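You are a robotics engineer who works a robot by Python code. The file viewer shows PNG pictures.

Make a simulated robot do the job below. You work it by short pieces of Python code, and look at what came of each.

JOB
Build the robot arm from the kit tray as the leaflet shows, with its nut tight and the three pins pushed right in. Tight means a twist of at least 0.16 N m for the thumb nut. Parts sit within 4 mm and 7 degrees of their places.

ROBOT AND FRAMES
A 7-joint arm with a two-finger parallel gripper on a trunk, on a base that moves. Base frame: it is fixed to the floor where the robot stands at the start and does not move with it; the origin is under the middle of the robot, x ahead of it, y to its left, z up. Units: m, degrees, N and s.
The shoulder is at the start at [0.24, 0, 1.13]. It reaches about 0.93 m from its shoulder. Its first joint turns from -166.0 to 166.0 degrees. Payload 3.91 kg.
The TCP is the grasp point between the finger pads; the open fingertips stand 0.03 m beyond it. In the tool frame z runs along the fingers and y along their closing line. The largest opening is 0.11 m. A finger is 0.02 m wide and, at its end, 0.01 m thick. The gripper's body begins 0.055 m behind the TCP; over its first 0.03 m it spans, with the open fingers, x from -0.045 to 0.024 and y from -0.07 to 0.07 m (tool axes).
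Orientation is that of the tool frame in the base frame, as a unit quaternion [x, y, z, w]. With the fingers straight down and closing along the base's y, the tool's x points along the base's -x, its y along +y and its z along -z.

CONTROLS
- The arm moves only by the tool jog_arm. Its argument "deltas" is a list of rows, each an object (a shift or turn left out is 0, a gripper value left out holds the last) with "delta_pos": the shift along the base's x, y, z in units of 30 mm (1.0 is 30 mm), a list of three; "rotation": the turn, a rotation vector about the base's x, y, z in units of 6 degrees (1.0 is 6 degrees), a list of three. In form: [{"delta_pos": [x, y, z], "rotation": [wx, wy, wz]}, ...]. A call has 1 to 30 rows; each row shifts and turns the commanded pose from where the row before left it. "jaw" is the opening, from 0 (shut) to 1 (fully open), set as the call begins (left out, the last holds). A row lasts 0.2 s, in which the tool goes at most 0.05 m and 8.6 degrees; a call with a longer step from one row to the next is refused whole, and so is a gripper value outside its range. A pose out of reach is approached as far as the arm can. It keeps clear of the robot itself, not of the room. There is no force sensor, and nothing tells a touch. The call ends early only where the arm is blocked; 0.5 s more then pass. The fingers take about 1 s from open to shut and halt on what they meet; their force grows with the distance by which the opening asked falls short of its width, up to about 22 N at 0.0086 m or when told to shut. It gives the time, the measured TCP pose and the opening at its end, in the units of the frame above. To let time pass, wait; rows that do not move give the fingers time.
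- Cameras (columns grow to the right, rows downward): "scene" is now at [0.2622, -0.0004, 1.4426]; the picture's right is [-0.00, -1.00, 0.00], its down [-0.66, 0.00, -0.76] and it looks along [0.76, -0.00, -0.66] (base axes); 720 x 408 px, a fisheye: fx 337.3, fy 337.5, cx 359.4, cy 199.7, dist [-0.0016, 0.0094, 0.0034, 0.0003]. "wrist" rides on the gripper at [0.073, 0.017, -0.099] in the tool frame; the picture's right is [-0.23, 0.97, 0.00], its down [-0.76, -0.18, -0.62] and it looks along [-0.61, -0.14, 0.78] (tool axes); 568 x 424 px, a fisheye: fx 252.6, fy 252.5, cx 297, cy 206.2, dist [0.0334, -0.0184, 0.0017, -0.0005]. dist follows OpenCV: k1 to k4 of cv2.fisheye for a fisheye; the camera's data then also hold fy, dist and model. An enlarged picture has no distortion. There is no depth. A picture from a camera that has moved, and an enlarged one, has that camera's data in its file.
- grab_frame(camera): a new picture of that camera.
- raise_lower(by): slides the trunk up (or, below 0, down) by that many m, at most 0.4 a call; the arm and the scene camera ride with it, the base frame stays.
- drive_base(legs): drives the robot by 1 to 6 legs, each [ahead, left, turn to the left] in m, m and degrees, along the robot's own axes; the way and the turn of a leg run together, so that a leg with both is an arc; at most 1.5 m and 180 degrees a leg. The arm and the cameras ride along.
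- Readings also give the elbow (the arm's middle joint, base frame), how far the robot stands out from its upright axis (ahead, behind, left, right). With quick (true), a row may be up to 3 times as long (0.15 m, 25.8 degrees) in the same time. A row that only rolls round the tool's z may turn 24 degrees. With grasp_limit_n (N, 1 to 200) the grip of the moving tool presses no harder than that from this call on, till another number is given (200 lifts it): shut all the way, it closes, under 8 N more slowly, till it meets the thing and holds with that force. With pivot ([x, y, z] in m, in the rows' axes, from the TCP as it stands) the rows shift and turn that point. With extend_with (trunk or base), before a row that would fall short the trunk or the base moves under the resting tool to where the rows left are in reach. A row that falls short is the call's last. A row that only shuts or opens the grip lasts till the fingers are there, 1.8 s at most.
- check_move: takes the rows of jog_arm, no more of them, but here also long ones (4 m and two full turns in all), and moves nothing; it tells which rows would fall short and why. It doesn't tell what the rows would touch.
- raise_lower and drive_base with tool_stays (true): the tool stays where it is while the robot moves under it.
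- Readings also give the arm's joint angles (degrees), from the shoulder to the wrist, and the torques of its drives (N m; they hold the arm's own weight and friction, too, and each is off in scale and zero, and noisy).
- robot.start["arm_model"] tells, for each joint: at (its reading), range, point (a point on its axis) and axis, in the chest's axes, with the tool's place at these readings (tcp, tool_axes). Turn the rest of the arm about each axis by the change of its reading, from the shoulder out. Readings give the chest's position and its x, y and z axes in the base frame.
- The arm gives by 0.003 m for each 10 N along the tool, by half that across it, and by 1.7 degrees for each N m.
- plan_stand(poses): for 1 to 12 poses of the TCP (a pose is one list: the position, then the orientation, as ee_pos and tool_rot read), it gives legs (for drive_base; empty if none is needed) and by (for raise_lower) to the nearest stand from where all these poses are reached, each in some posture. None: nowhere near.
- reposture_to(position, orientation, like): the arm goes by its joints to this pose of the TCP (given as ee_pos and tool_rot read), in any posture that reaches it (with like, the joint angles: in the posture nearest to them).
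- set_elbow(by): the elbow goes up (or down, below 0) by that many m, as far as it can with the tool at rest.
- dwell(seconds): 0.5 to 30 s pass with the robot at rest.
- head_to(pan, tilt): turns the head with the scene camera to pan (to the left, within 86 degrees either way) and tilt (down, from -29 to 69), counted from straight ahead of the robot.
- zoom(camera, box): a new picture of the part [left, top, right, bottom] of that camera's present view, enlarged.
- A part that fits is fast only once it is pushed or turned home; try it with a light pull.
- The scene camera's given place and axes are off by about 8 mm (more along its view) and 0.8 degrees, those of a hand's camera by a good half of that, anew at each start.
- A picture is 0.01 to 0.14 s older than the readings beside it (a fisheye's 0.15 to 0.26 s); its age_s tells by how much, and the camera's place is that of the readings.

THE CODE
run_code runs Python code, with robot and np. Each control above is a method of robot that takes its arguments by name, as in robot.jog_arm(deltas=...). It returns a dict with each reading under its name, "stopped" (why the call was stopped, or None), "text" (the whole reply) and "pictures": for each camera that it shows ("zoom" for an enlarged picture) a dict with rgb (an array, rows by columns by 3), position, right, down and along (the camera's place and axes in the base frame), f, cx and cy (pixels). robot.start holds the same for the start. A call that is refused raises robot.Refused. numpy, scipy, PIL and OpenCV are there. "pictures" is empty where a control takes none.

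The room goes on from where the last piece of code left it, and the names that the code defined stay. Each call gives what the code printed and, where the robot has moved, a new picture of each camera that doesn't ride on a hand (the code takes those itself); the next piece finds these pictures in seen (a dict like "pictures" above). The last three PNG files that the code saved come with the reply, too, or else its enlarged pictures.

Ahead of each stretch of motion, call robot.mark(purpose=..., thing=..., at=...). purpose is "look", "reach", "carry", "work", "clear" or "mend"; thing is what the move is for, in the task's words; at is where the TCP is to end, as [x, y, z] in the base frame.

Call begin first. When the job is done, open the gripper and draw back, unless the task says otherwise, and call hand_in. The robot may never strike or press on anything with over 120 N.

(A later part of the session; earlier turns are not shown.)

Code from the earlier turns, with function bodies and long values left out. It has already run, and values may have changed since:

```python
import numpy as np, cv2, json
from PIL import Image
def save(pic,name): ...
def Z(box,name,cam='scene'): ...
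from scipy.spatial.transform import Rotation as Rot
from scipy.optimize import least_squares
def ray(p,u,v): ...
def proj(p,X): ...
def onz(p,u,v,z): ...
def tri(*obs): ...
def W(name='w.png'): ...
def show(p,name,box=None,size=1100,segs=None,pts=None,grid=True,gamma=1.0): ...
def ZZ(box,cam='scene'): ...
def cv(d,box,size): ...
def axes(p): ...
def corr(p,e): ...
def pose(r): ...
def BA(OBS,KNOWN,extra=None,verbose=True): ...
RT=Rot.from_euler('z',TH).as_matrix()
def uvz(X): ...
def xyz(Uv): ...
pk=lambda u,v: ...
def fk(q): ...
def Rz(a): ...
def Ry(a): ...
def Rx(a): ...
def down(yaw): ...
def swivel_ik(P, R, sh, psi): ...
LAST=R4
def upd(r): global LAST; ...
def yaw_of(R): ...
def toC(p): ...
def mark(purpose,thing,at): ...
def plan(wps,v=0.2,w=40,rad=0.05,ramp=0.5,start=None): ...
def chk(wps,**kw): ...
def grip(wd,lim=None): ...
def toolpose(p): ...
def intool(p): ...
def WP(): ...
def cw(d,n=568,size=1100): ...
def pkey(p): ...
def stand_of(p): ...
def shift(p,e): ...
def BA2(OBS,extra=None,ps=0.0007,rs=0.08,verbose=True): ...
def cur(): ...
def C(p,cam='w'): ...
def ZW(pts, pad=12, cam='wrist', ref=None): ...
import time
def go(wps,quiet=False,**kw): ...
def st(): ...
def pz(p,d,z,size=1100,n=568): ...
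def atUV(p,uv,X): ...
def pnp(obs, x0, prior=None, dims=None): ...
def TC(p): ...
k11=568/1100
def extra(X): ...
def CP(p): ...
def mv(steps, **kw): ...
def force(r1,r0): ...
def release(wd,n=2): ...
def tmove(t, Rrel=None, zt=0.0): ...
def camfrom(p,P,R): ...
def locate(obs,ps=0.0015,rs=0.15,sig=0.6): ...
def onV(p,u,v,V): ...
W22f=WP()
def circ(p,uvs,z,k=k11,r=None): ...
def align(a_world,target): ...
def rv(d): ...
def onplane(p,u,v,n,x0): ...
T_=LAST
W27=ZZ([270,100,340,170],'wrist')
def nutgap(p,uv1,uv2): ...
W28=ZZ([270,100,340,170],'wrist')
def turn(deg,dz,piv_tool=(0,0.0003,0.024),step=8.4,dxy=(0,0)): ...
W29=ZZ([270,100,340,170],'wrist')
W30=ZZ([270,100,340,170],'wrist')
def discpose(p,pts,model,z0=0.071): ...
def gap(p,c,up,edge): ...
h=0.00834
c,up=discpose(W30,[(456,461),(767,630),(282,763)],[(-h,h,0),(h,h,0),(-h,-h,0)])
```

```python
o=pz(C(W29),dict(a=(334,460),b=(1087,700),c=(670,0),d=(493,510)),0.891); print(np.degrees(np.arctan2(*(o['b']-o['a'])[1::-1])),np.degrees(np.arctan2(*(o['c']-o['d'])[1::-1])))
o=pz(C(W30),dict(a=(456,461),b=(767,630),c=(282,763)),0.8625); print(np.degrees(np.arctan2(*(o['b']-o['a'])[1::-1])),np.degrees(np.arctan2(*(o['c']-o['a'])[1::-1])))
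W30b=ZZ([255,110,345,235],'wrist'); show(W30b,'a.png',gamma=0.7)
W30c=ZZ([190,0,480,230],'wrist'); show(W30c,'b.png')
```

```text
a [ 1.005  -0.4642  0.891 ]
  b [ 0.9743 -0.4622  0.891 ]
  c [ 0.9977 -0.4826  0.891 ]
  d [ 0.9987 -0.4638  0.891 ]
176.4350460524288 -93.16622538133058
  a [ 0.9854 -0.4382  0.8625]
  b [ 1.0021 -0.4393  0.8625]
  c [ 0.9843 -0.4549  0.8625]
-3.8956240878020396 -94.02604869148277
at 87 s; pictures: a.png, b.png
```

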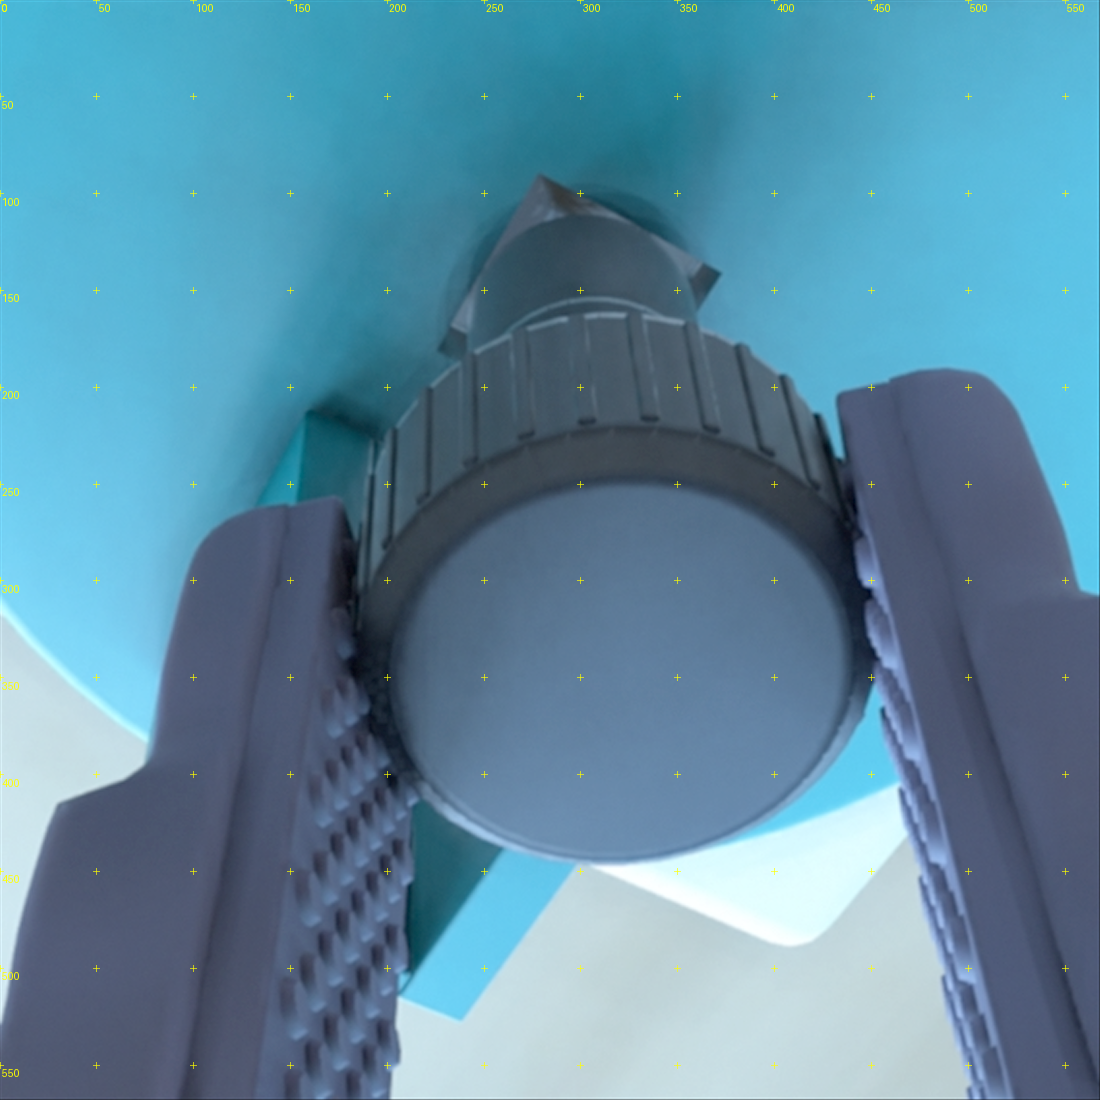

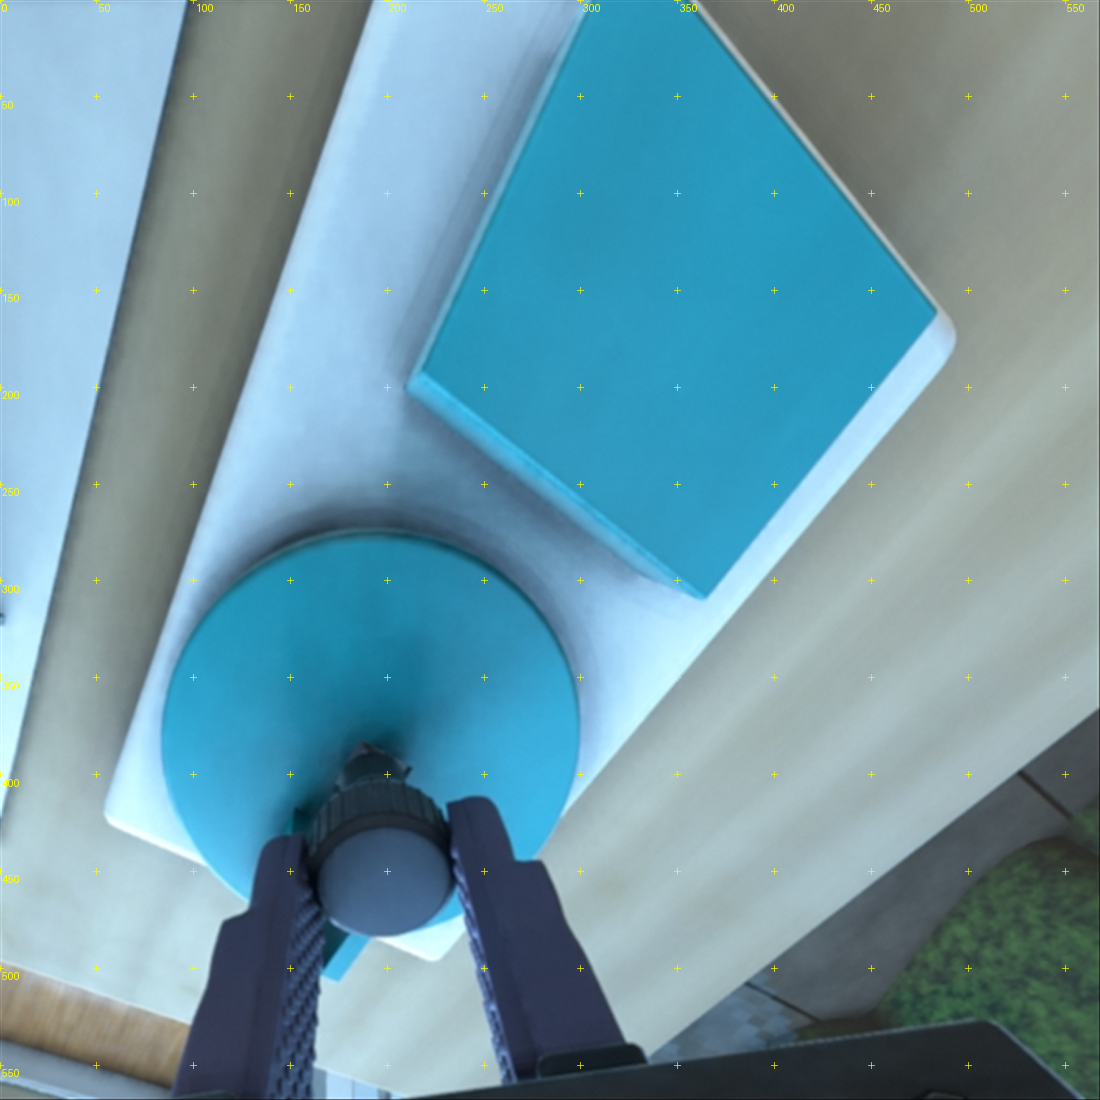

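```python
def ang(a,b): return np.degrees(np.arctan2(b[1]-a[1],b[0]-a[0]))
o=pz(C(W30c),dict(a=(373,0),b=(110,795),c=(947,362),d=(572,803)),0.848); print(ang(o['a'],o['b']),ang(o['c'],o['d']))
o=pz(C(W30c),dict(a=(421,372),b=(706,598),c=(938,313)),0.8815); print(ang(o['a'],o['b']),ang(o['b'],o['c']))
def edgecircle(p,c,r,z,angs,win=6):
    g=cv2.GaussianBlur(p['rgb'].astype(np.float32),(0,0),0.8); out=[]
    from scipy.ndimage import map_coordinates
    for a in angs:
        e=np.array([np.cos(np.radians(a)),np.sin(np.radians(a)),0]); rs=np.linspace(-0.004,0.004,81)
        uv=proj(p,np.array([c[0],c[1],z])+(r+rs)[:,None]*e)
        v=map_coordinates(g[...,0],[uv[:,1],uv[:,0]],order=1); dv=np.gradient(v); out.append(np.array([c[0],c[1],z])+(r+rs[np.argmax(dv)])*e)
    X=np.array(out)[:,:2]; s=least_squares(lambda x:np.linalg.norm(X-x[:2],axis=1)-x[2],[c[0],c[1],r],loss='soft_l1',f_scale=0.0003); print(' circle',z,s.x,np.abs(s.fun).max()); return s.x
P22,R22=toolpose(W22f); P22=uvz(P22)
edgecircle(C(W22f),[0.9924,-0.449],0.055,P22[2]-0.0435,range(-10,190,10))
for z in (0.860,0.8615,0.863): edgecircle(C(W30c),[0.9926,-0.447],0.055,z,range(20,240,10))
```

```text
a [ 0.9362 -0.3301  0.848 ]
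  b [ 0.9256 -0.4911  0.848 ]
  c [ 1.0661 -0.3164  0.848 ]
  d [ 1.0577 -0.4332  0.848 ]
-93.74298665091325 -94.12450529611677
  a [ 0.9634 -0.3698  0.8815]
  b [ 1.0341 -0.3745  0.8815]
  c [ 1.0375 -0.3265  0.8815]
-3.797199186785708 85.88439706352139
 circle 0.8609133417295968 [ 0.9919 -0.448   0.0575] 0.0004480220832186674
 circle 0.86 [ 0.9931 -0.4472  0.0581] 0.00034778006573004533
 circle 0.8615 [ 0.9927 -0.4467  0.0576] 0.00040208394699634
 circle 0.863 [ 0.9924 -0.4461  0.057 ] 0.0003954086749412139
at 87 s; pictures: none, as the robot has not moved
```

```python
P,R=cur(); d=R@np.array([0.0003,-0.0005,0.04]); d=np.array([d[0]+0.0006,d[1]-0.0002,0.0018]); dr=align(R[:,2],[0,0,-1]); print(d,dr)
def rollrows(deg,step=23):
    P,R=cur(); n=int(np.ceil(abs(deg)/step))+1
    wts=np.ones(n); wts[0]=wts[-1]=0.5; wts=wts/wts.sum()
    return n,wts
def roll(deg,axis=(0,0,1),step=23,pre=[],**kw):
    n,wts=rollrows(deg,step); ax=xyz(axis)
    rows=pre+[{'rotation':[float(x) for x in ax*deg*w_/6]} for w_ in wts]
    r=upd(robot.jog_arm(deltas=rows,**kw)); time.sleep(0.4); st(); return r
pre=[{},{'delta_pos':[float(x) for x in xyz(d)/0.03],'rotation':[float(x) for x in xyz(dr)/6]}]
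try:
    roll(315,pre=pre,jaw=0.042/0.11)
except robot.Refused as e: print('refused',e)
W31=ZZ([255,110,365,220],'wrist'); show(W31,'a.png',gamma=0.7)
```

```text
[ 0.0012 -0.      0.0018] [-0.3299  1.7465  0.    ]
t 91.8 P [ 0.9939 -0.4462  0.9293] yaw 262.86 z-axis [ 0.0061  0.0032 -1.    ] w 0.0414 stop None | read-pic mm [-0.3 -0.5 -0. ] 
  q [-10.0, 104.7, 108.5, 92.9, 75.8, 71.5, -161.4] elbow [ 0.8897 -0.1159  1.2414] chestz 1.1609 tq [-0.74, 18.32, -7.87, -2.58, -0.04, 0.06, -0.06]
  NOTE ["joints allow a turn about the tool's z of: [330.0, -10.0]"]
at 92 s; pictures: scene, a.png
```

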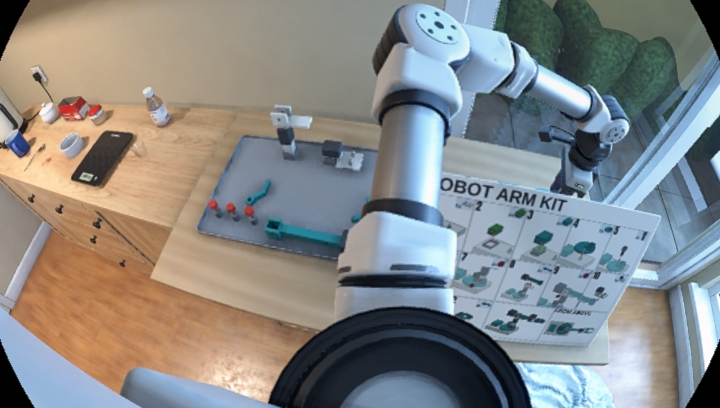

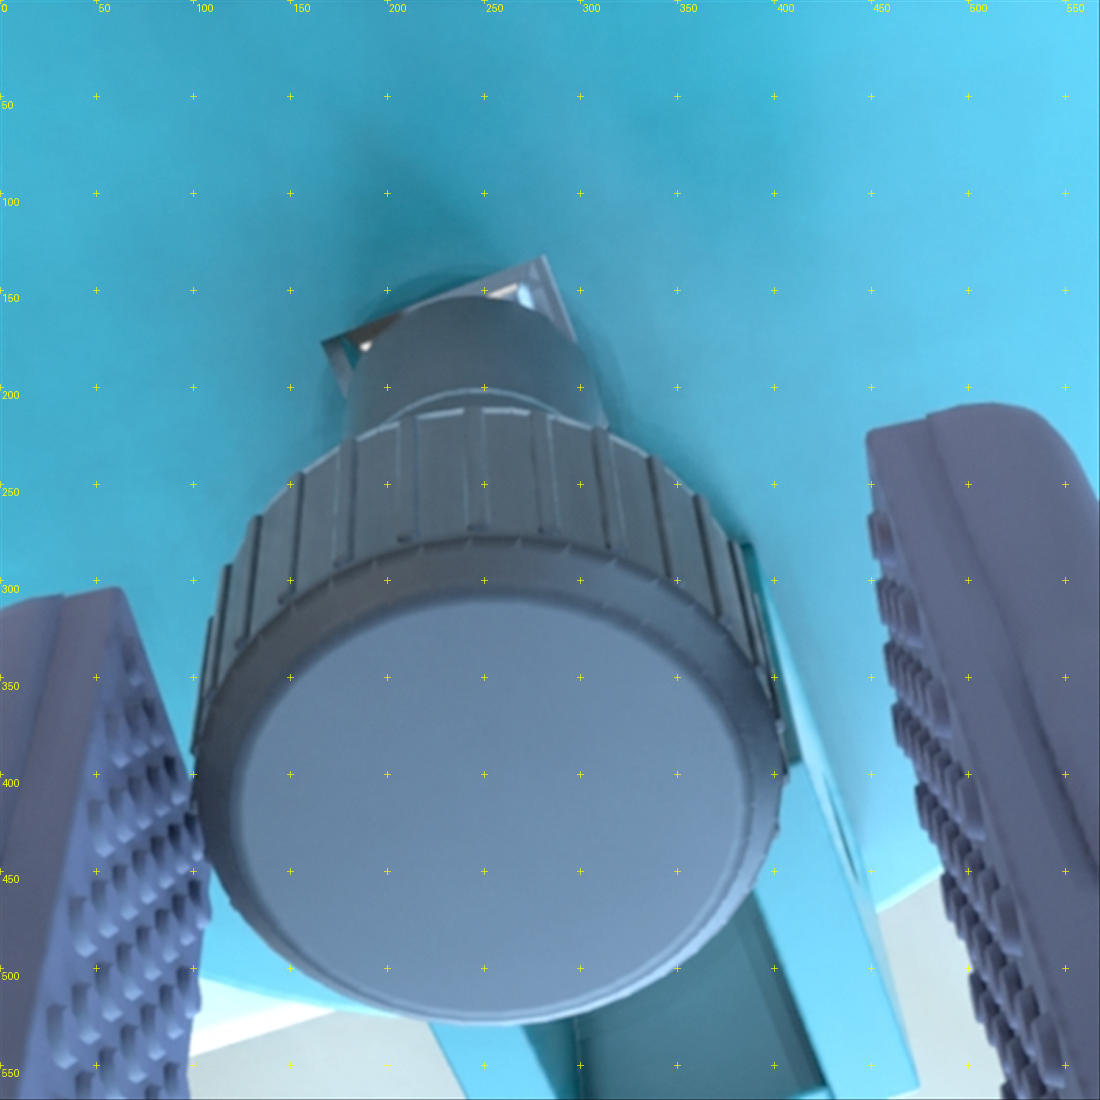

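```python
for z in (0.013,0.014,0.015,0.016):
    c1=circ(TC(W31),[(237,815),(745,790),(500,597),(485,1012)],z)
c,up=discpose(W31,[(320,342),(545,255)],[(-h,h,0),(h,h,0)],0.066); gap(W31,c,up,[(470,296),(385,330),(555,322)])
circ(TC(W31),[(470,296),(385,330),(555,322),(346,415),(597,395)],0.0635)
```

```text
circle z 0.013 [ 0.0003 -0.0018  0.0133] res mm [ 0.08  0.08 -0.09 -0.07]
  circle z 0.014 [-0.0004 -0.0019  0.0135] res mm [ 0.08  0.08 -0.09 -0.08]
  circle z 0.015 [-0.001  -0.002   0.0136] res mm [ 0.08  0.08 -0.09 -0.08]
  circle z 0.016 [-0.0017 -0.0022  0.0137] res mm [ 0.08  0.08 -0.09 -0.08]
  hole centre in tool [-0.0009 -0.0022  0.0664  1.7536] res [ 0. -0.  0. -0.]
  gap [0.0023] [-0.02  0.1  -0.08]
  circle z 0.0635 [-0.0005 -0.0023  0.0088] res mm [-0.02 -0.03  0.07  0.03 -0.04]
at 92 s; pictures: none, as the robot has not moved
```

```python
W31c=ZZ([130,0,470,260],'wrist'); show(W31c,'a.png',size=1300)
o=pz(C(W30c),dict(a=(185,0),b=(0,820)),0.8206); print('foot edge in W30c',ang(o['a'],o['b']))
```

```text
a [ 0.901  -0.337   0.8206]
  b [ 0.887  -0.5343  0.8206]
foot edge in W30c -94.08018142069355
at 92 s; pictures: a.png
```

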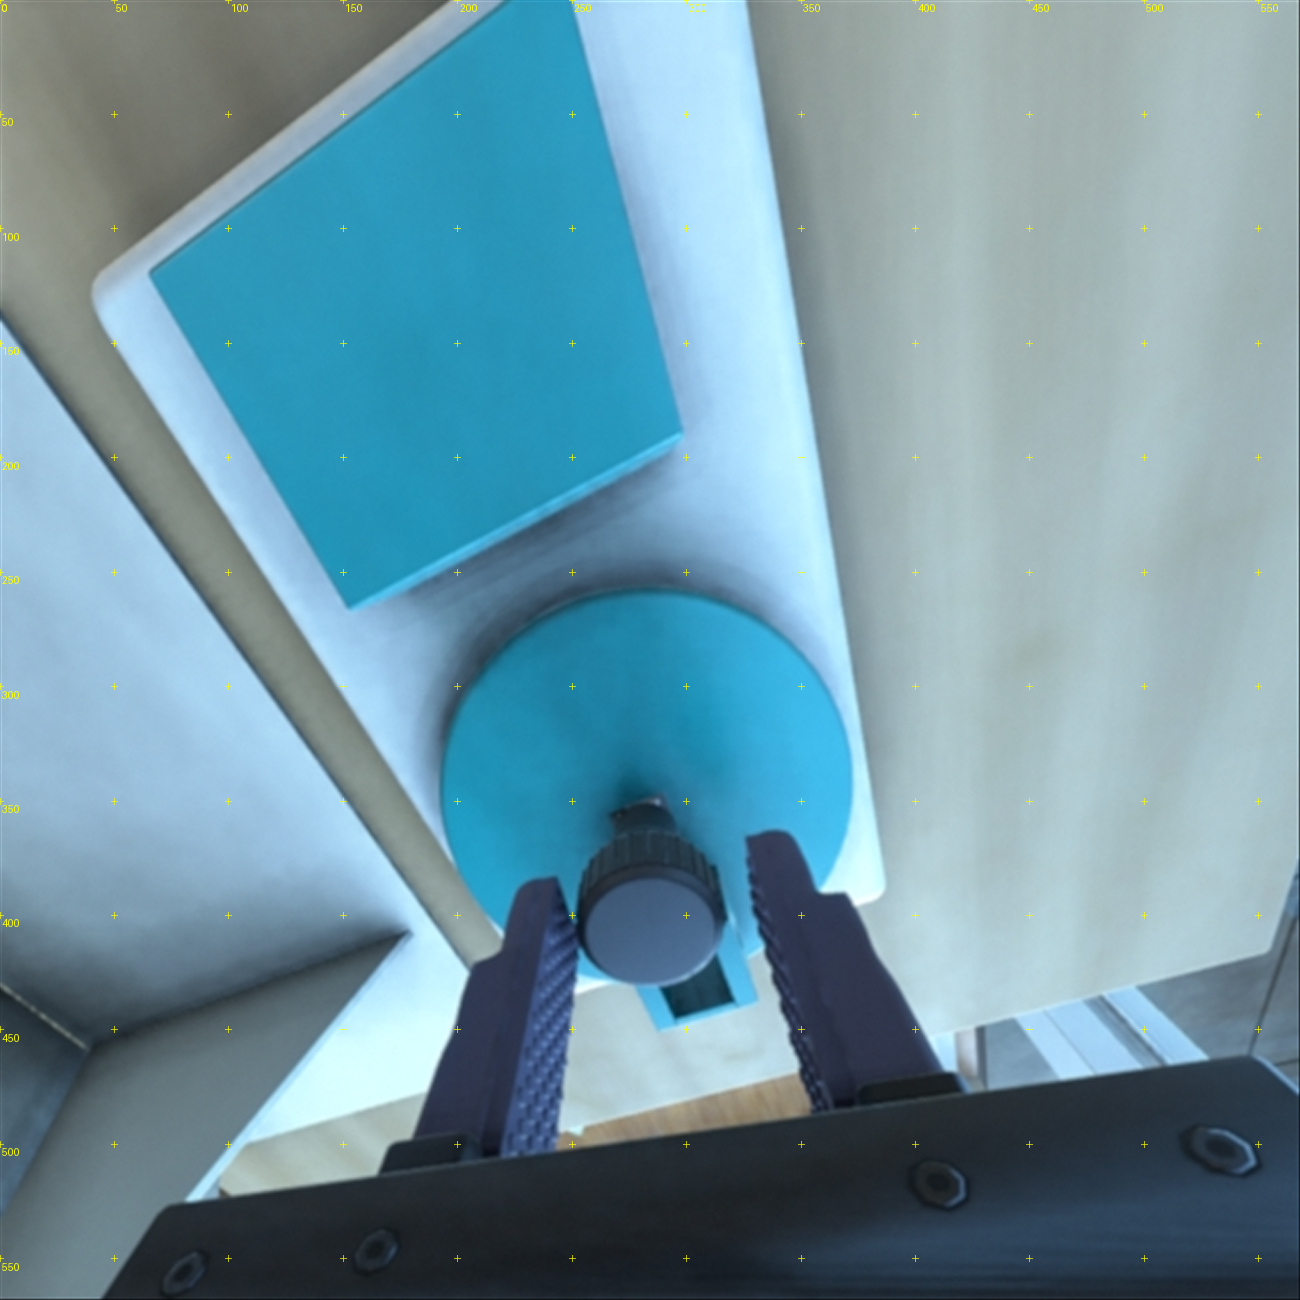

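```python
upd(robot.dwell(seconds=0.5)); st()
W31=ZZ([255,110,365,220],'wrist'); show(W31,'a.png',gamma=0.7)
```

```text
t 92.3 P [ 0.9949 -0.4463  0.9304] yaw 263.06 z-axis [ 0.0043  0.0033 -1.    ] w 0.0414 stop None | read-pic mm [ 0.2  0.2 -0.5] 
  q [-10.0, 104.7, 108.4, 92.8, 75.7, 71.6, -161.4] elbow [ 0.8897 -0.1159  1.2414] chestz 1.1609 tq [-0.68, 17.81, -7.79, -2.44, 0.03, -0.02, 0.02]
at 92 s; pictures: scene, a.png
```

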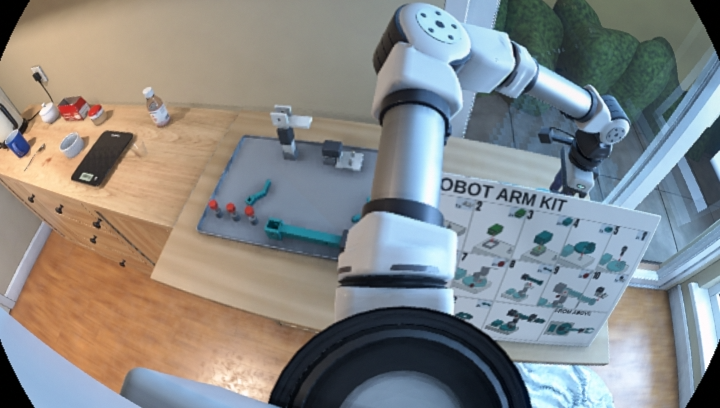

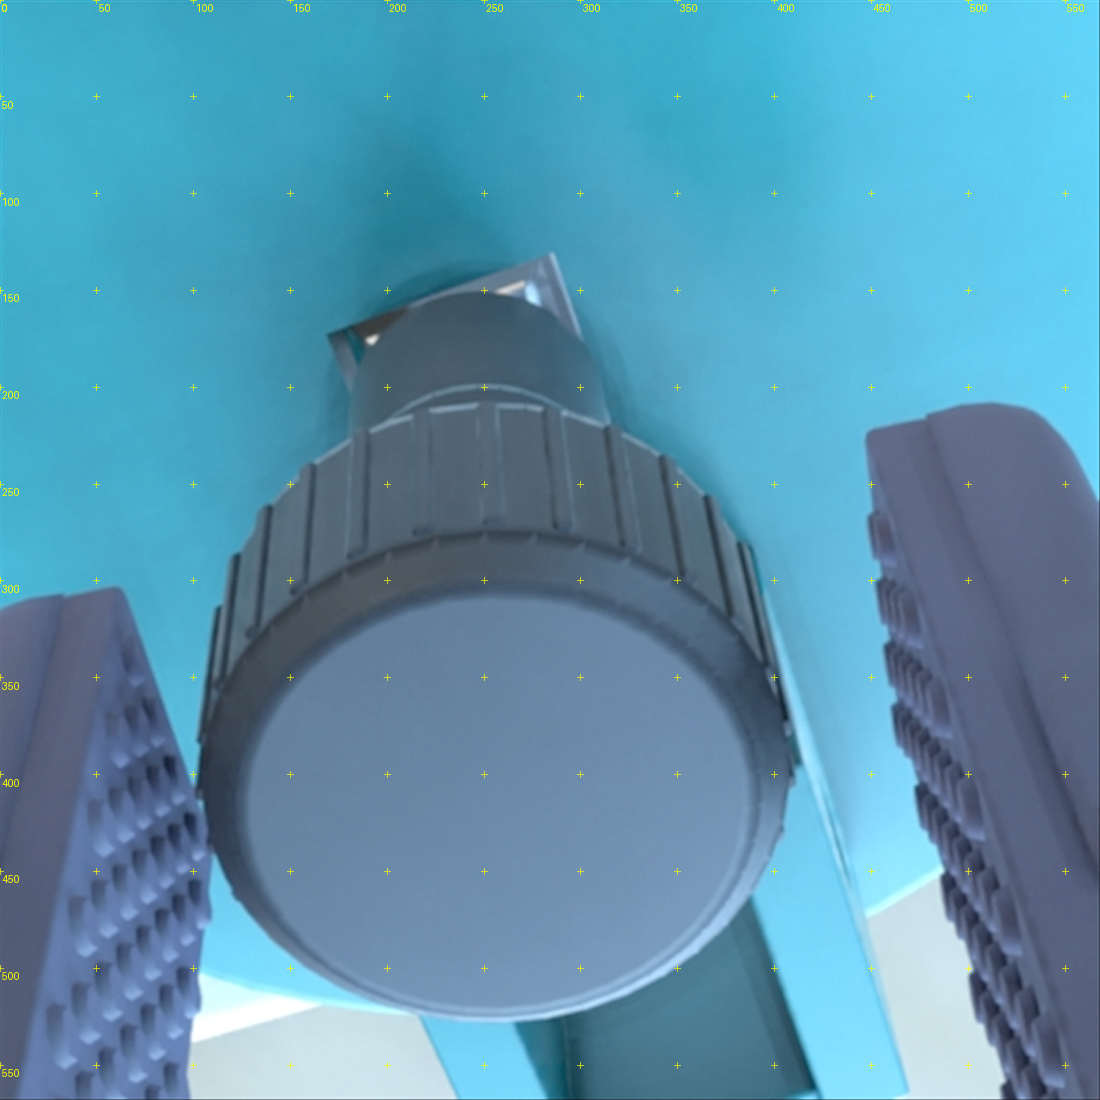

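```python
def _go(wps,jaw=None,lim=None,quiet=False,settle=0,**kw):
    rows,Xs,Qs=plan(wps,**kw); rows=rows+[{}]*settle
    for i in range(0,len(rows),30):
        ar=dict(deltas=rows[i:i+30])
        if jaw is not None: ar['jaw']=float(min(1,max(0,jaw/0.11)))
        if lim is not None: ar['grasp_limit_n']=lim
        r=upd(robot.jog_arm(**ar))
        if r['stopped']: print('STOPPED',r['text']); break
    return r
def go(wps,quiet=False,settle=None,**kw):
    kw.setdefault('w',42)
    rows,Xs,Qs=plan(wps,**{k:v for k,v in kw.items() if k not in('jaw','lim')})
    r=_go(wps,settle=(0 if quiet else 3) if settle is None else settle,**kw); time.sleep(0.2)
    if not quiet:
        st(); P,R=cur(); print('  rows',len(rows),'err mm',((P-Xs[-1])*1e3).round(1),'deg',np.degrees((Rot.from_matrix(R)*Qs[-1].inv()).as_rotvec()).round(2))
    return r
mv([([-0.0017,-0.0003,0.0],None)],v=0.02,quiet=True)
grip(0.0,lim=12)
done=0
while done<320:
    a_=min(110,326-done); n=int(np.ceil(a_/14))
    r=upd(robot.jog_arm(deltas=[{'rotation':[0,0,-a_/n/6]}]*n)); done+=a_
    print(done,r['joint angles'][6],r['joint torques'],uvz(r['elbow']),r['width'],r['stopped'])
    if abs(r['joint torques'][6])>0.15 or r['stopped']: break
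W32=ZZ([255,110,365,220],'wrist'); show(W32,'a.png',gamma=0.7); st()
```

```text
t 94.0 P [ 0.9917 -0.4477  0.9304] yaw 262.99 z-axis [ 0.0031  0.0028 -1.    ] w 0.0305 stop None | read-pic mm [ 1.7  1.4 -0.2] 
  q [-10.0, 104.7, 108.4, 93.1, 75.8, 71.5, -161.7] elbow [ 0.8896 -0.118   1.2417] chestz 1.1609 tq [-0.41, 17.44, -7.93, -2.18, -0.15, 0.13, 0.02]
  NOTE ["joints allow a turn about the tool's z of: [330.0, -10.0]"]
110 -52.5 [0.19, 17.96, -10.15, -2.4, 0.71, -1.49, 0.0] [ 0.8968 -0.1051  1.2123] 0.0305 None
220 57.4 [2.0, 17.03, -10.11, -0.38, -0.43, -1.1, 0.02] [ 0.8982 -0.1005  1.1884] 0.0305 None
326 162.8 [1.61, 18.7, -9.99, -0.42, -0.46, -0.55, 0.04] [ 0.8968 -0.1018  1.1818] 0.0305 None
t 100.1 P [ 0.9938 -0.4471  0.929 ] yaw 297.01 z-axis [-0.0008  0.0075 -1.    ] w 0.0305 stop None | read-pic mm [-1.9 -0.1 -0.8] 
  q [-12.2, 94.0, 97.8, 92.7, 86.4, 82.6, 162.8] elbow [ 0.8968 -0.1018  1.1818] chestz 1.1608 tq [1.61, 18.7, -9.99, -0.42, -0.46, -0.55, 0.04]
  NOTE ["joints allow a turn about the tool's z of: [10.0, -350.0]"]
at 100 s; pictures: scene, a.png
```

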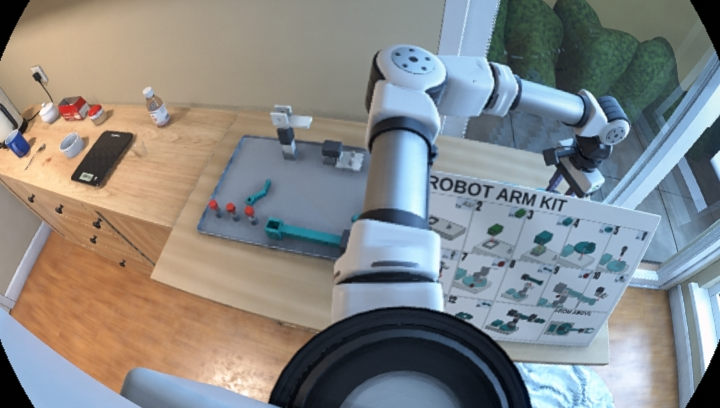

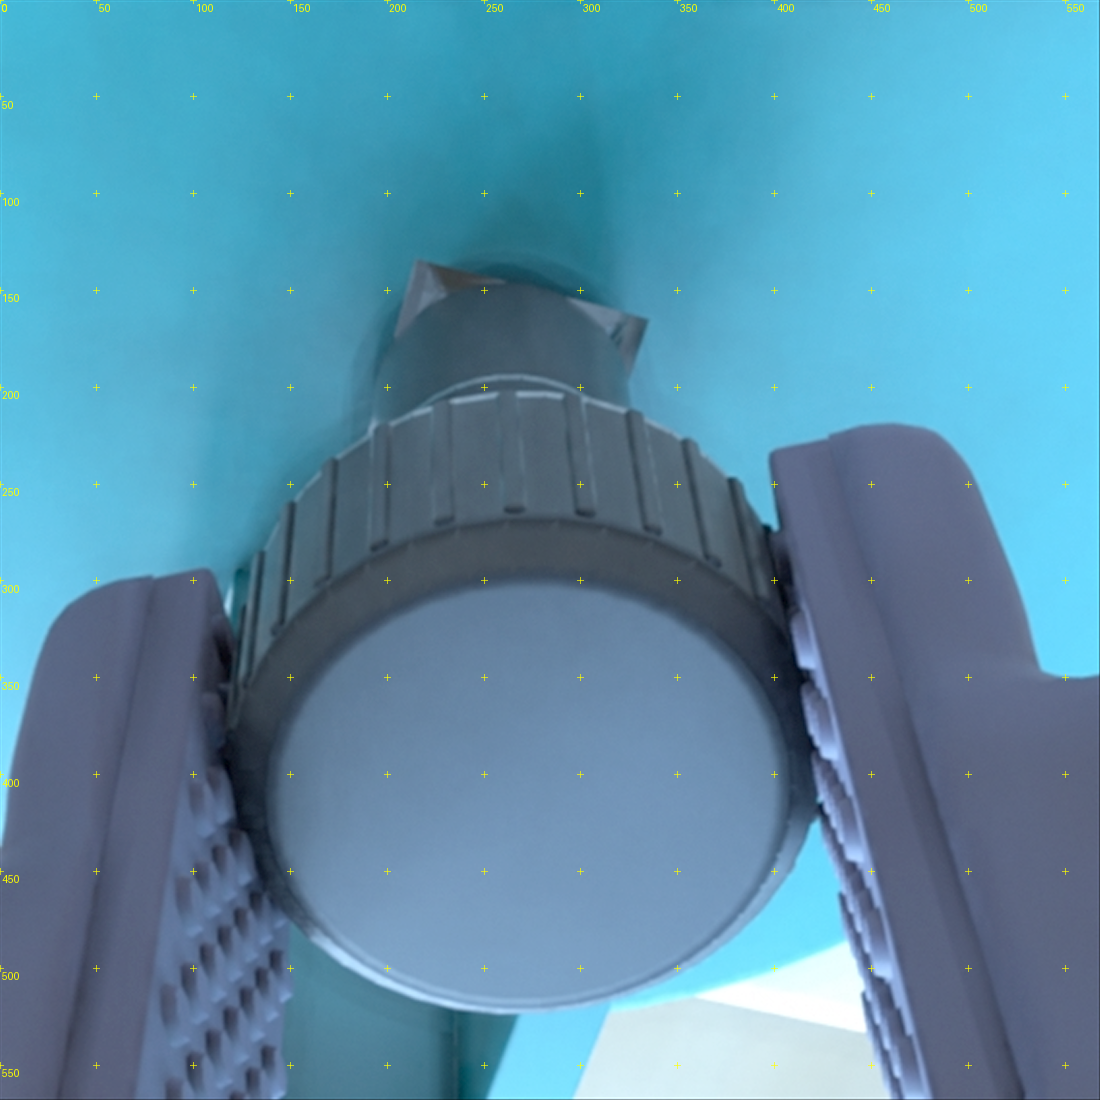

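```python
c,up=discpose(W32,[(416,260),(648,319)],[(-h,h,0),(h,h,0)],0.066); gap(W32,c,up,[(510,283),(425,313),(595,311)])
pre=[{},{'delta_pos':[0,0,-0.0006/0.03]}]
roll(326,pre=pre,jaw=0.042/0.11)
grip(0.0,lim=12)
done=0
for a_ in (110,60,50,50,50):
    n=int(np.ceil(a_/12))
    r=upd(robot.jog_arm(deltas=[{'rotation':[0,0,-a_/n/6]}]*n)); done+=a_
    print(done,r['joint angles'][6],r['joint torques'],uvz(r['elbow']),r['width'],r['stopped'])
    if abs(r['joint torques'][6])>0.12 or r['stopped']: break
W33=ZZ([255,110,365,220],'wrist'); show(W33,'a.png',gamma=0.7); st()
```

```text
hole centre in tool [-0.0013 -0.0004  0.0672 -0.5883] res [0. 0. 0. 0.]
  gap [0.0008] [-0.04 -0.33  0.48]
t 104.4 P [ 0.992  -0.4476  0.9295] yaw 263.19 z-axis [-0.0006  0.0044 -1.    ] w 0.0417 stop None | read-pic mm [ 0.4  0.6 -0.5] 
  q [-10.1, 103.3, 107.7, 92.9, 77.1, 72.5, -162.0] elbow [ 0.8918 -0.1131  1.2355] chestz 1.1639 tq [-0.12, 18.29, -7.69, -2.21, 0.03, -0.02, -0.04]
  NOTE ["joints allow a turn about the tool's z of: [330.0, -10.0]"]
t 105.7 P [ 0.9925 -0.4472  0.9292] yaw 263.00 z-axis [ 0.0019  0.0064 -1.    ] w 0.031 stop None | read-pic mm [ 0.4  0.1 -0.3] 
  q [-10.1, 103.3, 107.7, 92.9, 77.1, 72.4, -161.9] elbow [ 0.8918 -0.1131  1.2355] chestz 1.1638 tq [0.46, 17.85, -8.04, -1.22, -0.69, 0.1, -0.07]
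  NOTE ["joints allow a turn about the tool's z of: [330.0, -10.0]"]
110 -52.8 [0.34, 18.96, -10.56, -2.06, 0.28, -0.68, 0.02] [ 0.8993 -0.1029  1.2103] 0.031 None
170 7.3 [1.82, 18.2, -10.69, -1.02, -0.36, -0.6, 0.02] [ 0.8965 -0.1041  1.2001] 0.031 None
220 57.0 [1.63, 18.29, -10.51, -0.75, -0.5, -0.63, 0.0] [ 0.8958 -0.0996  1.1915] 0.031 None
270 107.3 [0.83, 17.94, -9.71, 0.02, -0.47, -0.19, -0.06] [ 0.8933 -0.1017  1.1852] 0.031 None
320 157.1 [1.68, 18.05, -10.49, 0.07, -0.59, -0.56, 0.03] [ 0.8971 -0.1022  1.1828] 0.031 None
t 113.7 P [ 0.9929 -0.447   0.9271] yaw 302.69 z-axis [ 0.0004  0.0077 -1.    ] w 0.031 stop None | read-pic mm [-0.7  0.3  0.8] 
  q [-12.2, 93.8, 98.2, 92.7, 86.6, 82.0, 157.1] elbow [ 0.8971 -0.1022  1.1828] chestz 1.1638 tq [1.68, 18.05, -10.49, 0.07, -0.59, -0.56, 0.03]
  NOTE ["joints allow a turn about the tool's z of: [10.0, -330.0]"]
at 114 s; pictures: scene, a.png
```

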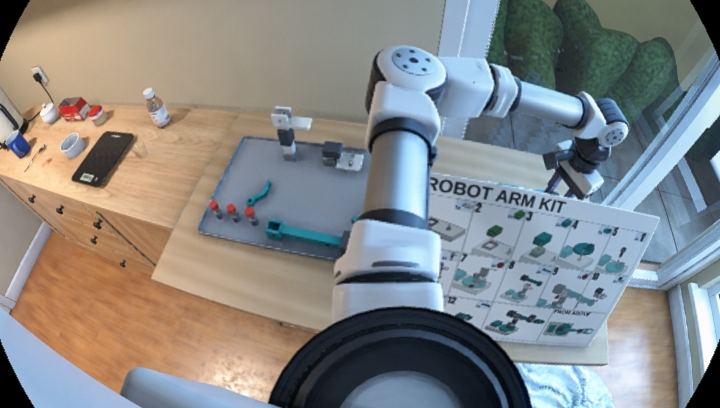

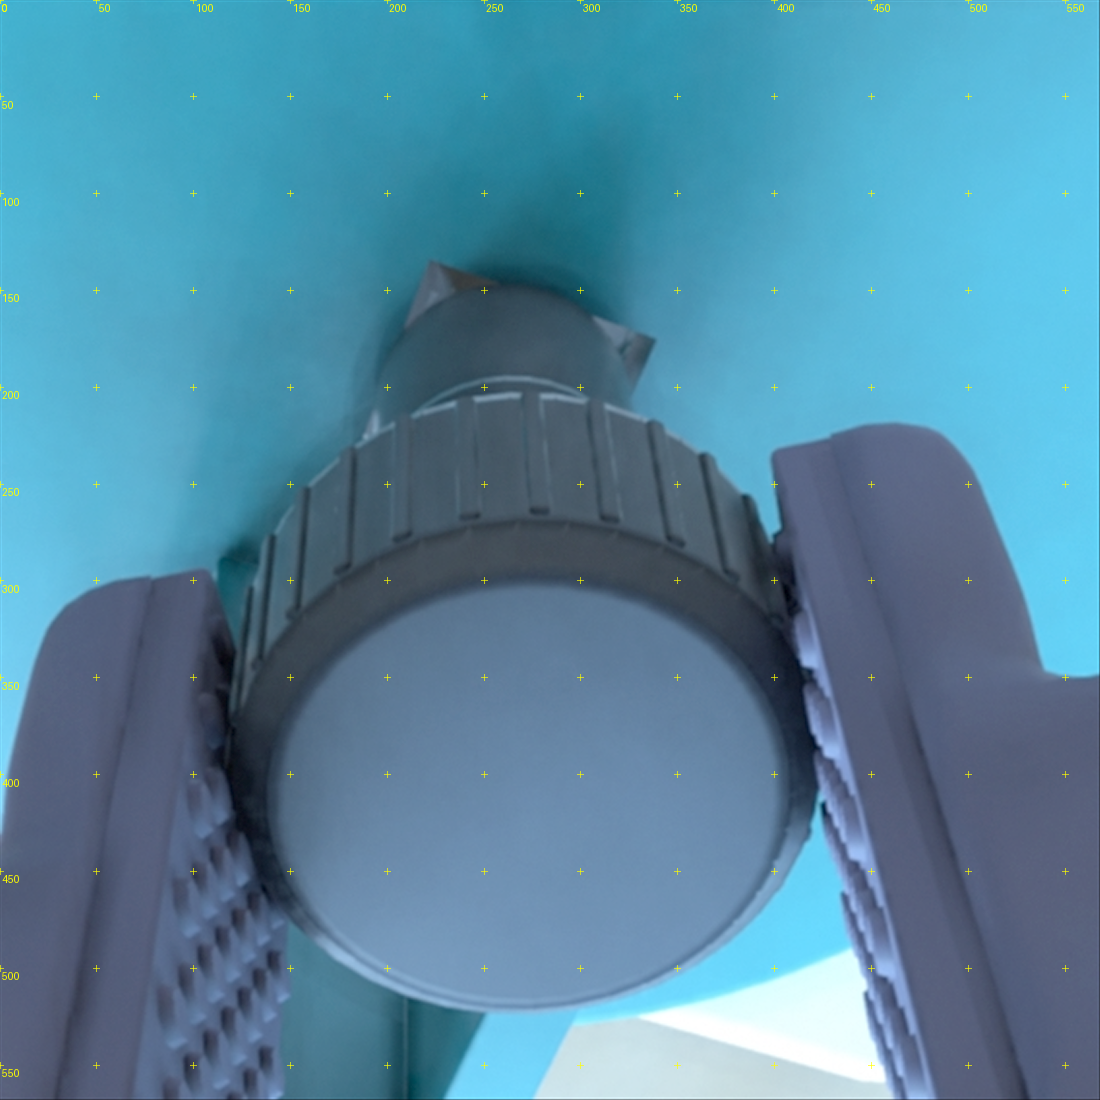

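```python
c,up=discpose(W33,[(431,260),(655,341)],[(-h,h,0),(h,h,0)],0.066); gap(W33,c,up,[(510,284),(425,314),(595,318)])
pre=[{},{'delta_pos':[float(x) for x in xyz([-0.0003,0,-0.001])/0.03]}]
roll(320,pre=pre,jaw=0.042/0.11)
grip(0.0,lim=12)
done=0
for a_ in (60,60,60,70,70):
    n=int(np.ceil(a_/12))
    r=upd(robot.jog_arm(deltas=[{'rotation':[0,0,-a_/n/6]}]*n)); done+=a_
    print(done,r['joint angles'][6],r['joint torques'],uvz(r['elbow']),r['width'],r['stopped'])
    if abs(r['joint torques'][6])>0.12 or r['stopped']: break
W34=ZZ([255,110,365,220],'wrist'); show(W34,'a.png',gamma=0.7); st()
```

```text
hole centre in tool [-0.0016 -0.0005  0.0666 -0.6659] res [ 0.  0.  0. -0.]
  gap [-0.0002] [ 0.06 -0.27  0.28]
t 118.0 P [ 0.9923 -0.4454  0.9275] yaw 263.24 z-axis [ 0.0029  0.0032 -1.    ] w 0.0418 stop None | read-pic mm [-0.9 -1.5 -1.3] 
  q [-10.3, 103.0, 107.3, 93.1, 77.6, 72.7, -162.4] elbow [ 0.8909 -0.1134  1.2336] chestz 1.1625 tq [-0.7, 18.45, -8.39, -1.83, -0.08, 0.07, 0.0]
  NOTE ["joints allow a turn about the tool's z of: [330.0, -10.0]"]
t 119.2 P [ 0.992  -0.4474  0.9289] yaw 262.93 z-axis [ 0.0047  0.003  -1.    ] w 0.0308 stop None | read-pic mm [-0.2  0.4 -2.4] 
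  q [-10.3, 103.0, 107.3, 93.1, 77.6, 72.7, -162.0] elbow [ 0.8909 -0.1134  1.2336] chestz 1.1625 tq [-0.04, 17.32, -8.16, -2.18, -0.28, 0.05, 0.05]
  NOTE ["joints allow a turn about the tool's z of: [330.0, -10.0]"]
60 -102.5 [0.44, 17.76, -9.49, -2.08, 0.15, -0.61, 0.04] [ 0.8939 -0.1088  1.22  ] 0.0308 None
120 -43.0 [1.74, 17.35, -9.12, -1.02, -0.17, -0.74, 0.06] [ 0.8956 -0.1032  1.2081] 0.0309 None
180 16.8 [2.85, 16.56, -9.48, 0.47, -1.0, -0.6, 0.18] [ 0.8957 -0.1027  1.1992] 0.0309 None
t 123.5 P [ 0.9917 -0.4466  0.9286] yaw 83.11 z-axis [ 0.0021 -0.006  -1.    ] w 0.0309 stop None | read-pic mm [ 1.7  1.1 -0.5] 
  q [-12.4, 96.5, 100.6, 93.4, 84.2, 78.8, 16.8] elbow [ 0.8957 -0.1027  1.1992] chestz 1.1625 tq [2.85, 16.56, -9.48, 0.47, -1.0, -0.6, 0.18]
  NOTE ["joints allow a turn about the tool's z of: [150.0, -190.0]"]
at 123 s; pictures: scene, a.png
```

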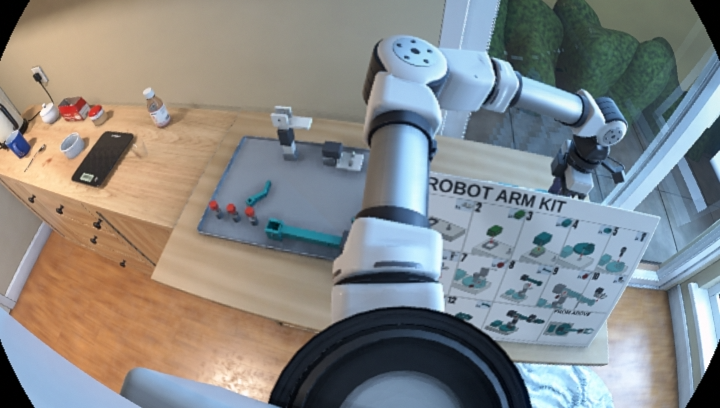

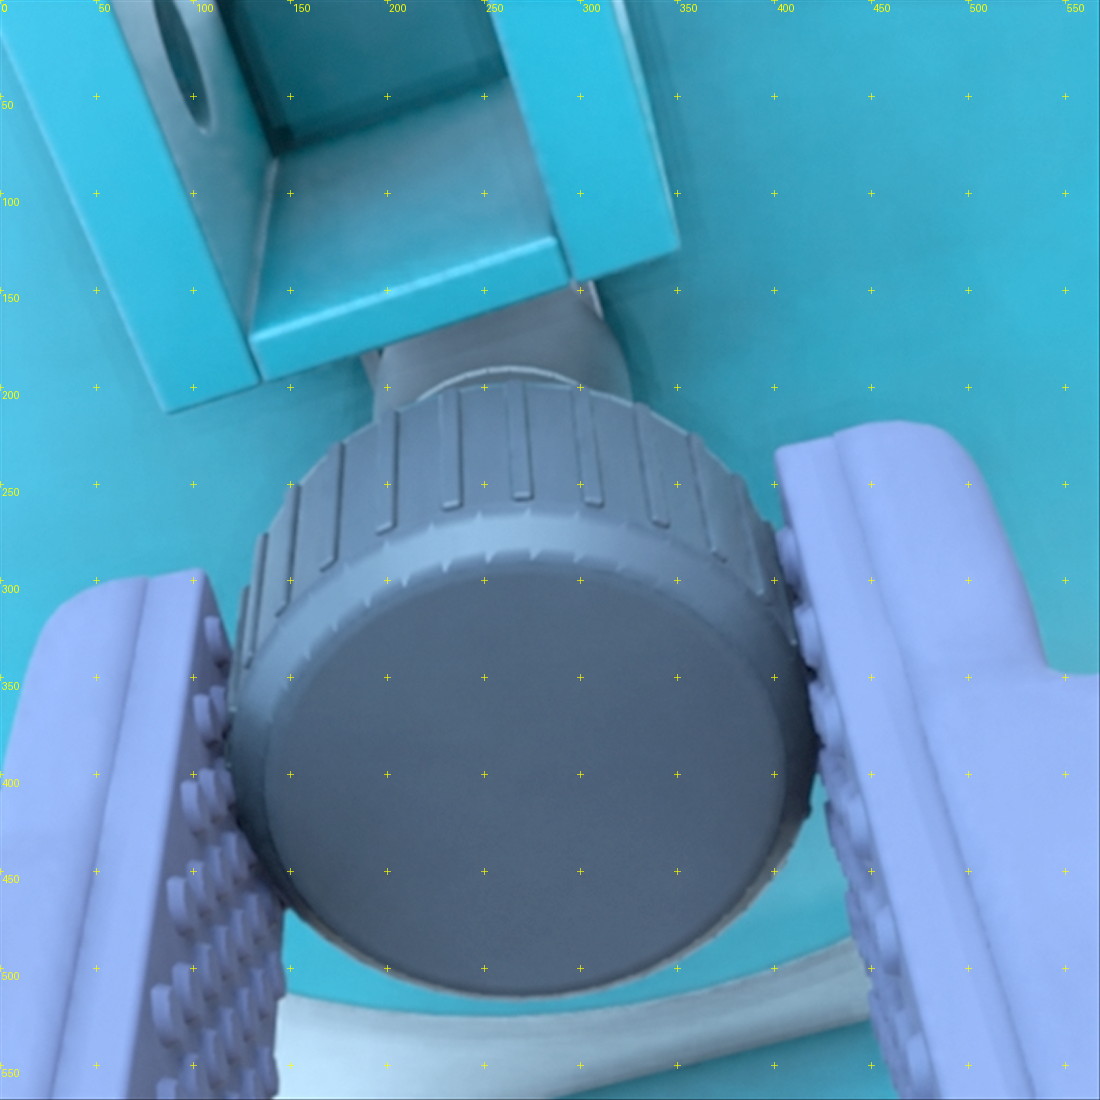

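```python
ims=[]
for a_ in (16,16,16):
    r=upd(robot.jog_arm(deltas=[{'rotation':[0,0,-a_/2/6]}]*2+[{}]))
    print(r['joint angles'][6],r['joint torques'],r['width'],r['stopped'])
    ims.append(ZZ([275,115,345,185])['rgb'] if False else ZZ([275,115,345,185],'wrist')['rgb'])
    if r['joint torques'][6]>0.3: break
Image.fromarray(np.hstack(ims)).save('a.png'); st()
```

```text
32.9 [0.96, 17.49, -8.22, 0.04, -0.56, -0.09, 0.1] 0.0309 None
48.7 [0.76, 17.12, -8.25, 0.91, -1.08, 0.16, 0.08] 0.0313 None
64.8 [0.09, 16.69, -7.56, -0.91, -0.07, 0.08, 0.18] 0.0309 None
t 125.8 P [ 0.9905 -0.4475  0.9281] yaw 35.05 z-axis [-0.0022 -0.0051 -1.    ] w 0.0309 stop None | read-pic mm [1.  1.  0.3] 
  q [-12.4, 95.2, 99.5, 93.1, 84.9, 80.1, 64.8] elbow [ 0.8968 -0.1016  1.1898] chestz 1.1626 tq [0.09, 16.69, -7.56, -0.91, -0.07, 0.08, 0.18]
  NOTE ["joints allow a turn about the tool's z of: [100.0, -240.0]"]
at 126 s; pictures: scene, a.png
```

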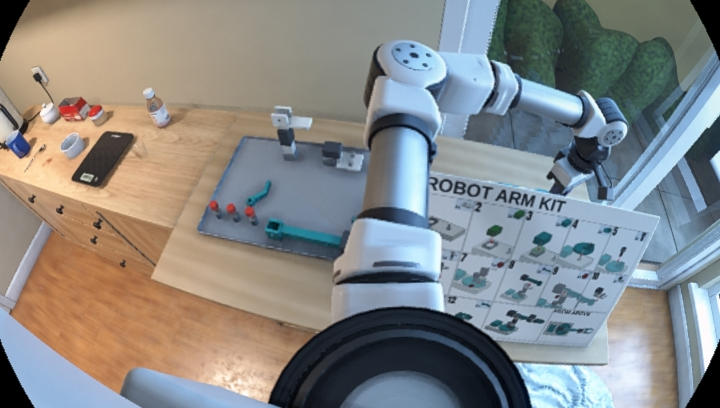

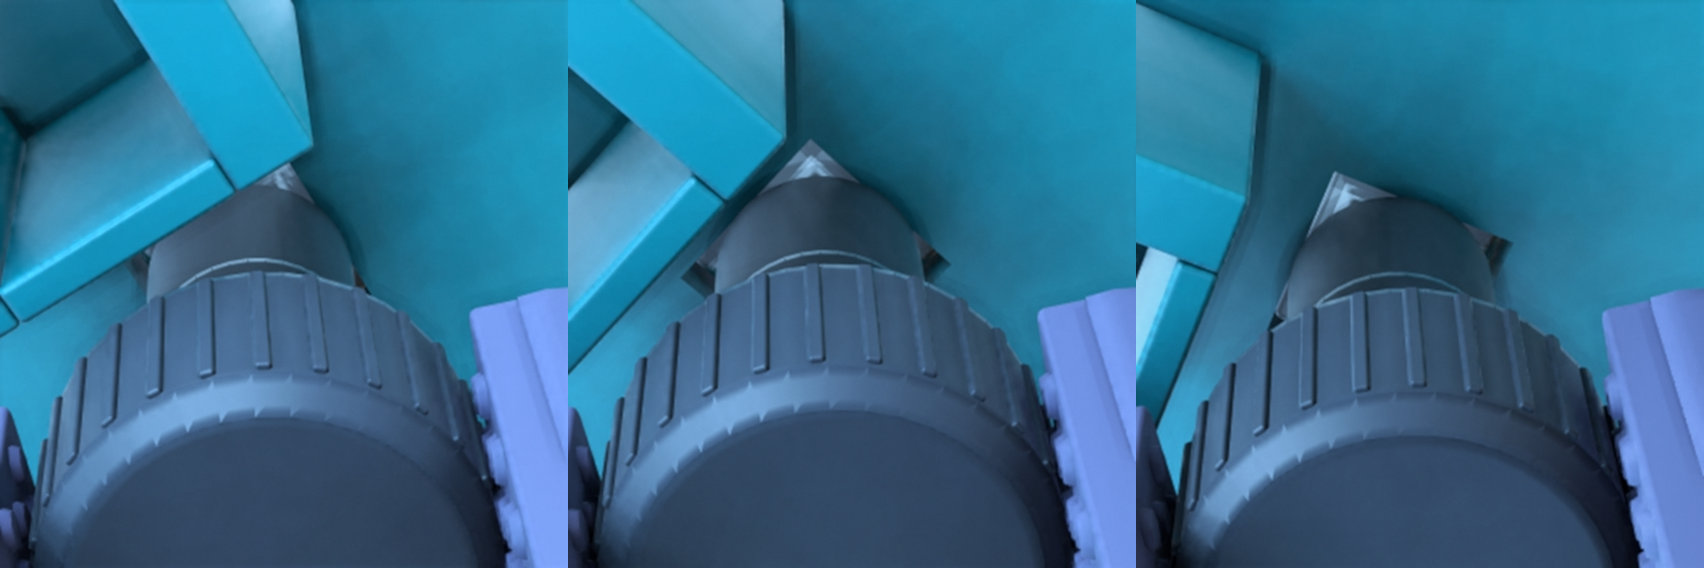

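```python
grip(0.0,lim=200)
ims=[ZZ([275,115,345,185],'wrist')['rgb']]
for a_ in (5,5,5,5,5):
    r=upd(robot.jog_arm(deltas=[{'rotation':[0,0,-a_/6]}]+[{}]))
    print(r['joint angles'][6],r['joint torques'],r['width'],r['stopped'])
    ims.append(ZZ([275,115,345,185],'wrist')['rgb'])
    if r['joint torques'][6]>0.33: break
while len(ims)<6: ims.append(ims[0]*0)
Image.fromarray(np.vstack([np.hstack(ims[:3]),np.hstack(ims[3:])])).save('a.png'); st()
```

```text
t 126.4 P [ 0.9905 -0.4475  0.9281] yaw 35.06 z-axis [-0.0019 -0.005  -1.    ] w 0.0307 stop None | read-pic mm [0.9 1.  0.3] 
  q [-12.4, 95.3, 99.5, 93.1, 85.0, 80.1, 64.8] elbow [ 0.8968 -0.1016  1.1898] chestz 1.1626 tq [-0.41, 16.79, -7.41, -0.91, -0.16, -0.04, 0.1]
  NOTE ["joints allow a turn about the tool's z of: [100.0, -240.0]"]
69.4 [-0.47, 17.62, -8.65, -0.47, 0.13, -0.06, 0.27] 0.0307 None
74.3 [-0.04, 17.57, -8.4, -1.0, 0.06, -0.02, 0.36] 0.0308 None
t 127.5 P [ 0.9903 -0.4477  0.9272] yaw 25.72 z-axis [-0.0054 -0.0029 -1.    ] w 0.0308 stop None | read-pic mm [1.  1.4 1.2] 
  q [-12.4, 95.1, 99.3, 93.1, 85.0, 80.3, 74.3] elbow [ 0.8935 -0.1011  1.1886] chestz 1.1625 tq [-0.04, 17.57, -8.4, -1.0, 0.06, -0.02, 0.36]
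  NOTE ["joints allow a turn about the tool's z of: [90.0, -250.0]"]
at 128 s; pictures: scene, a.png
```

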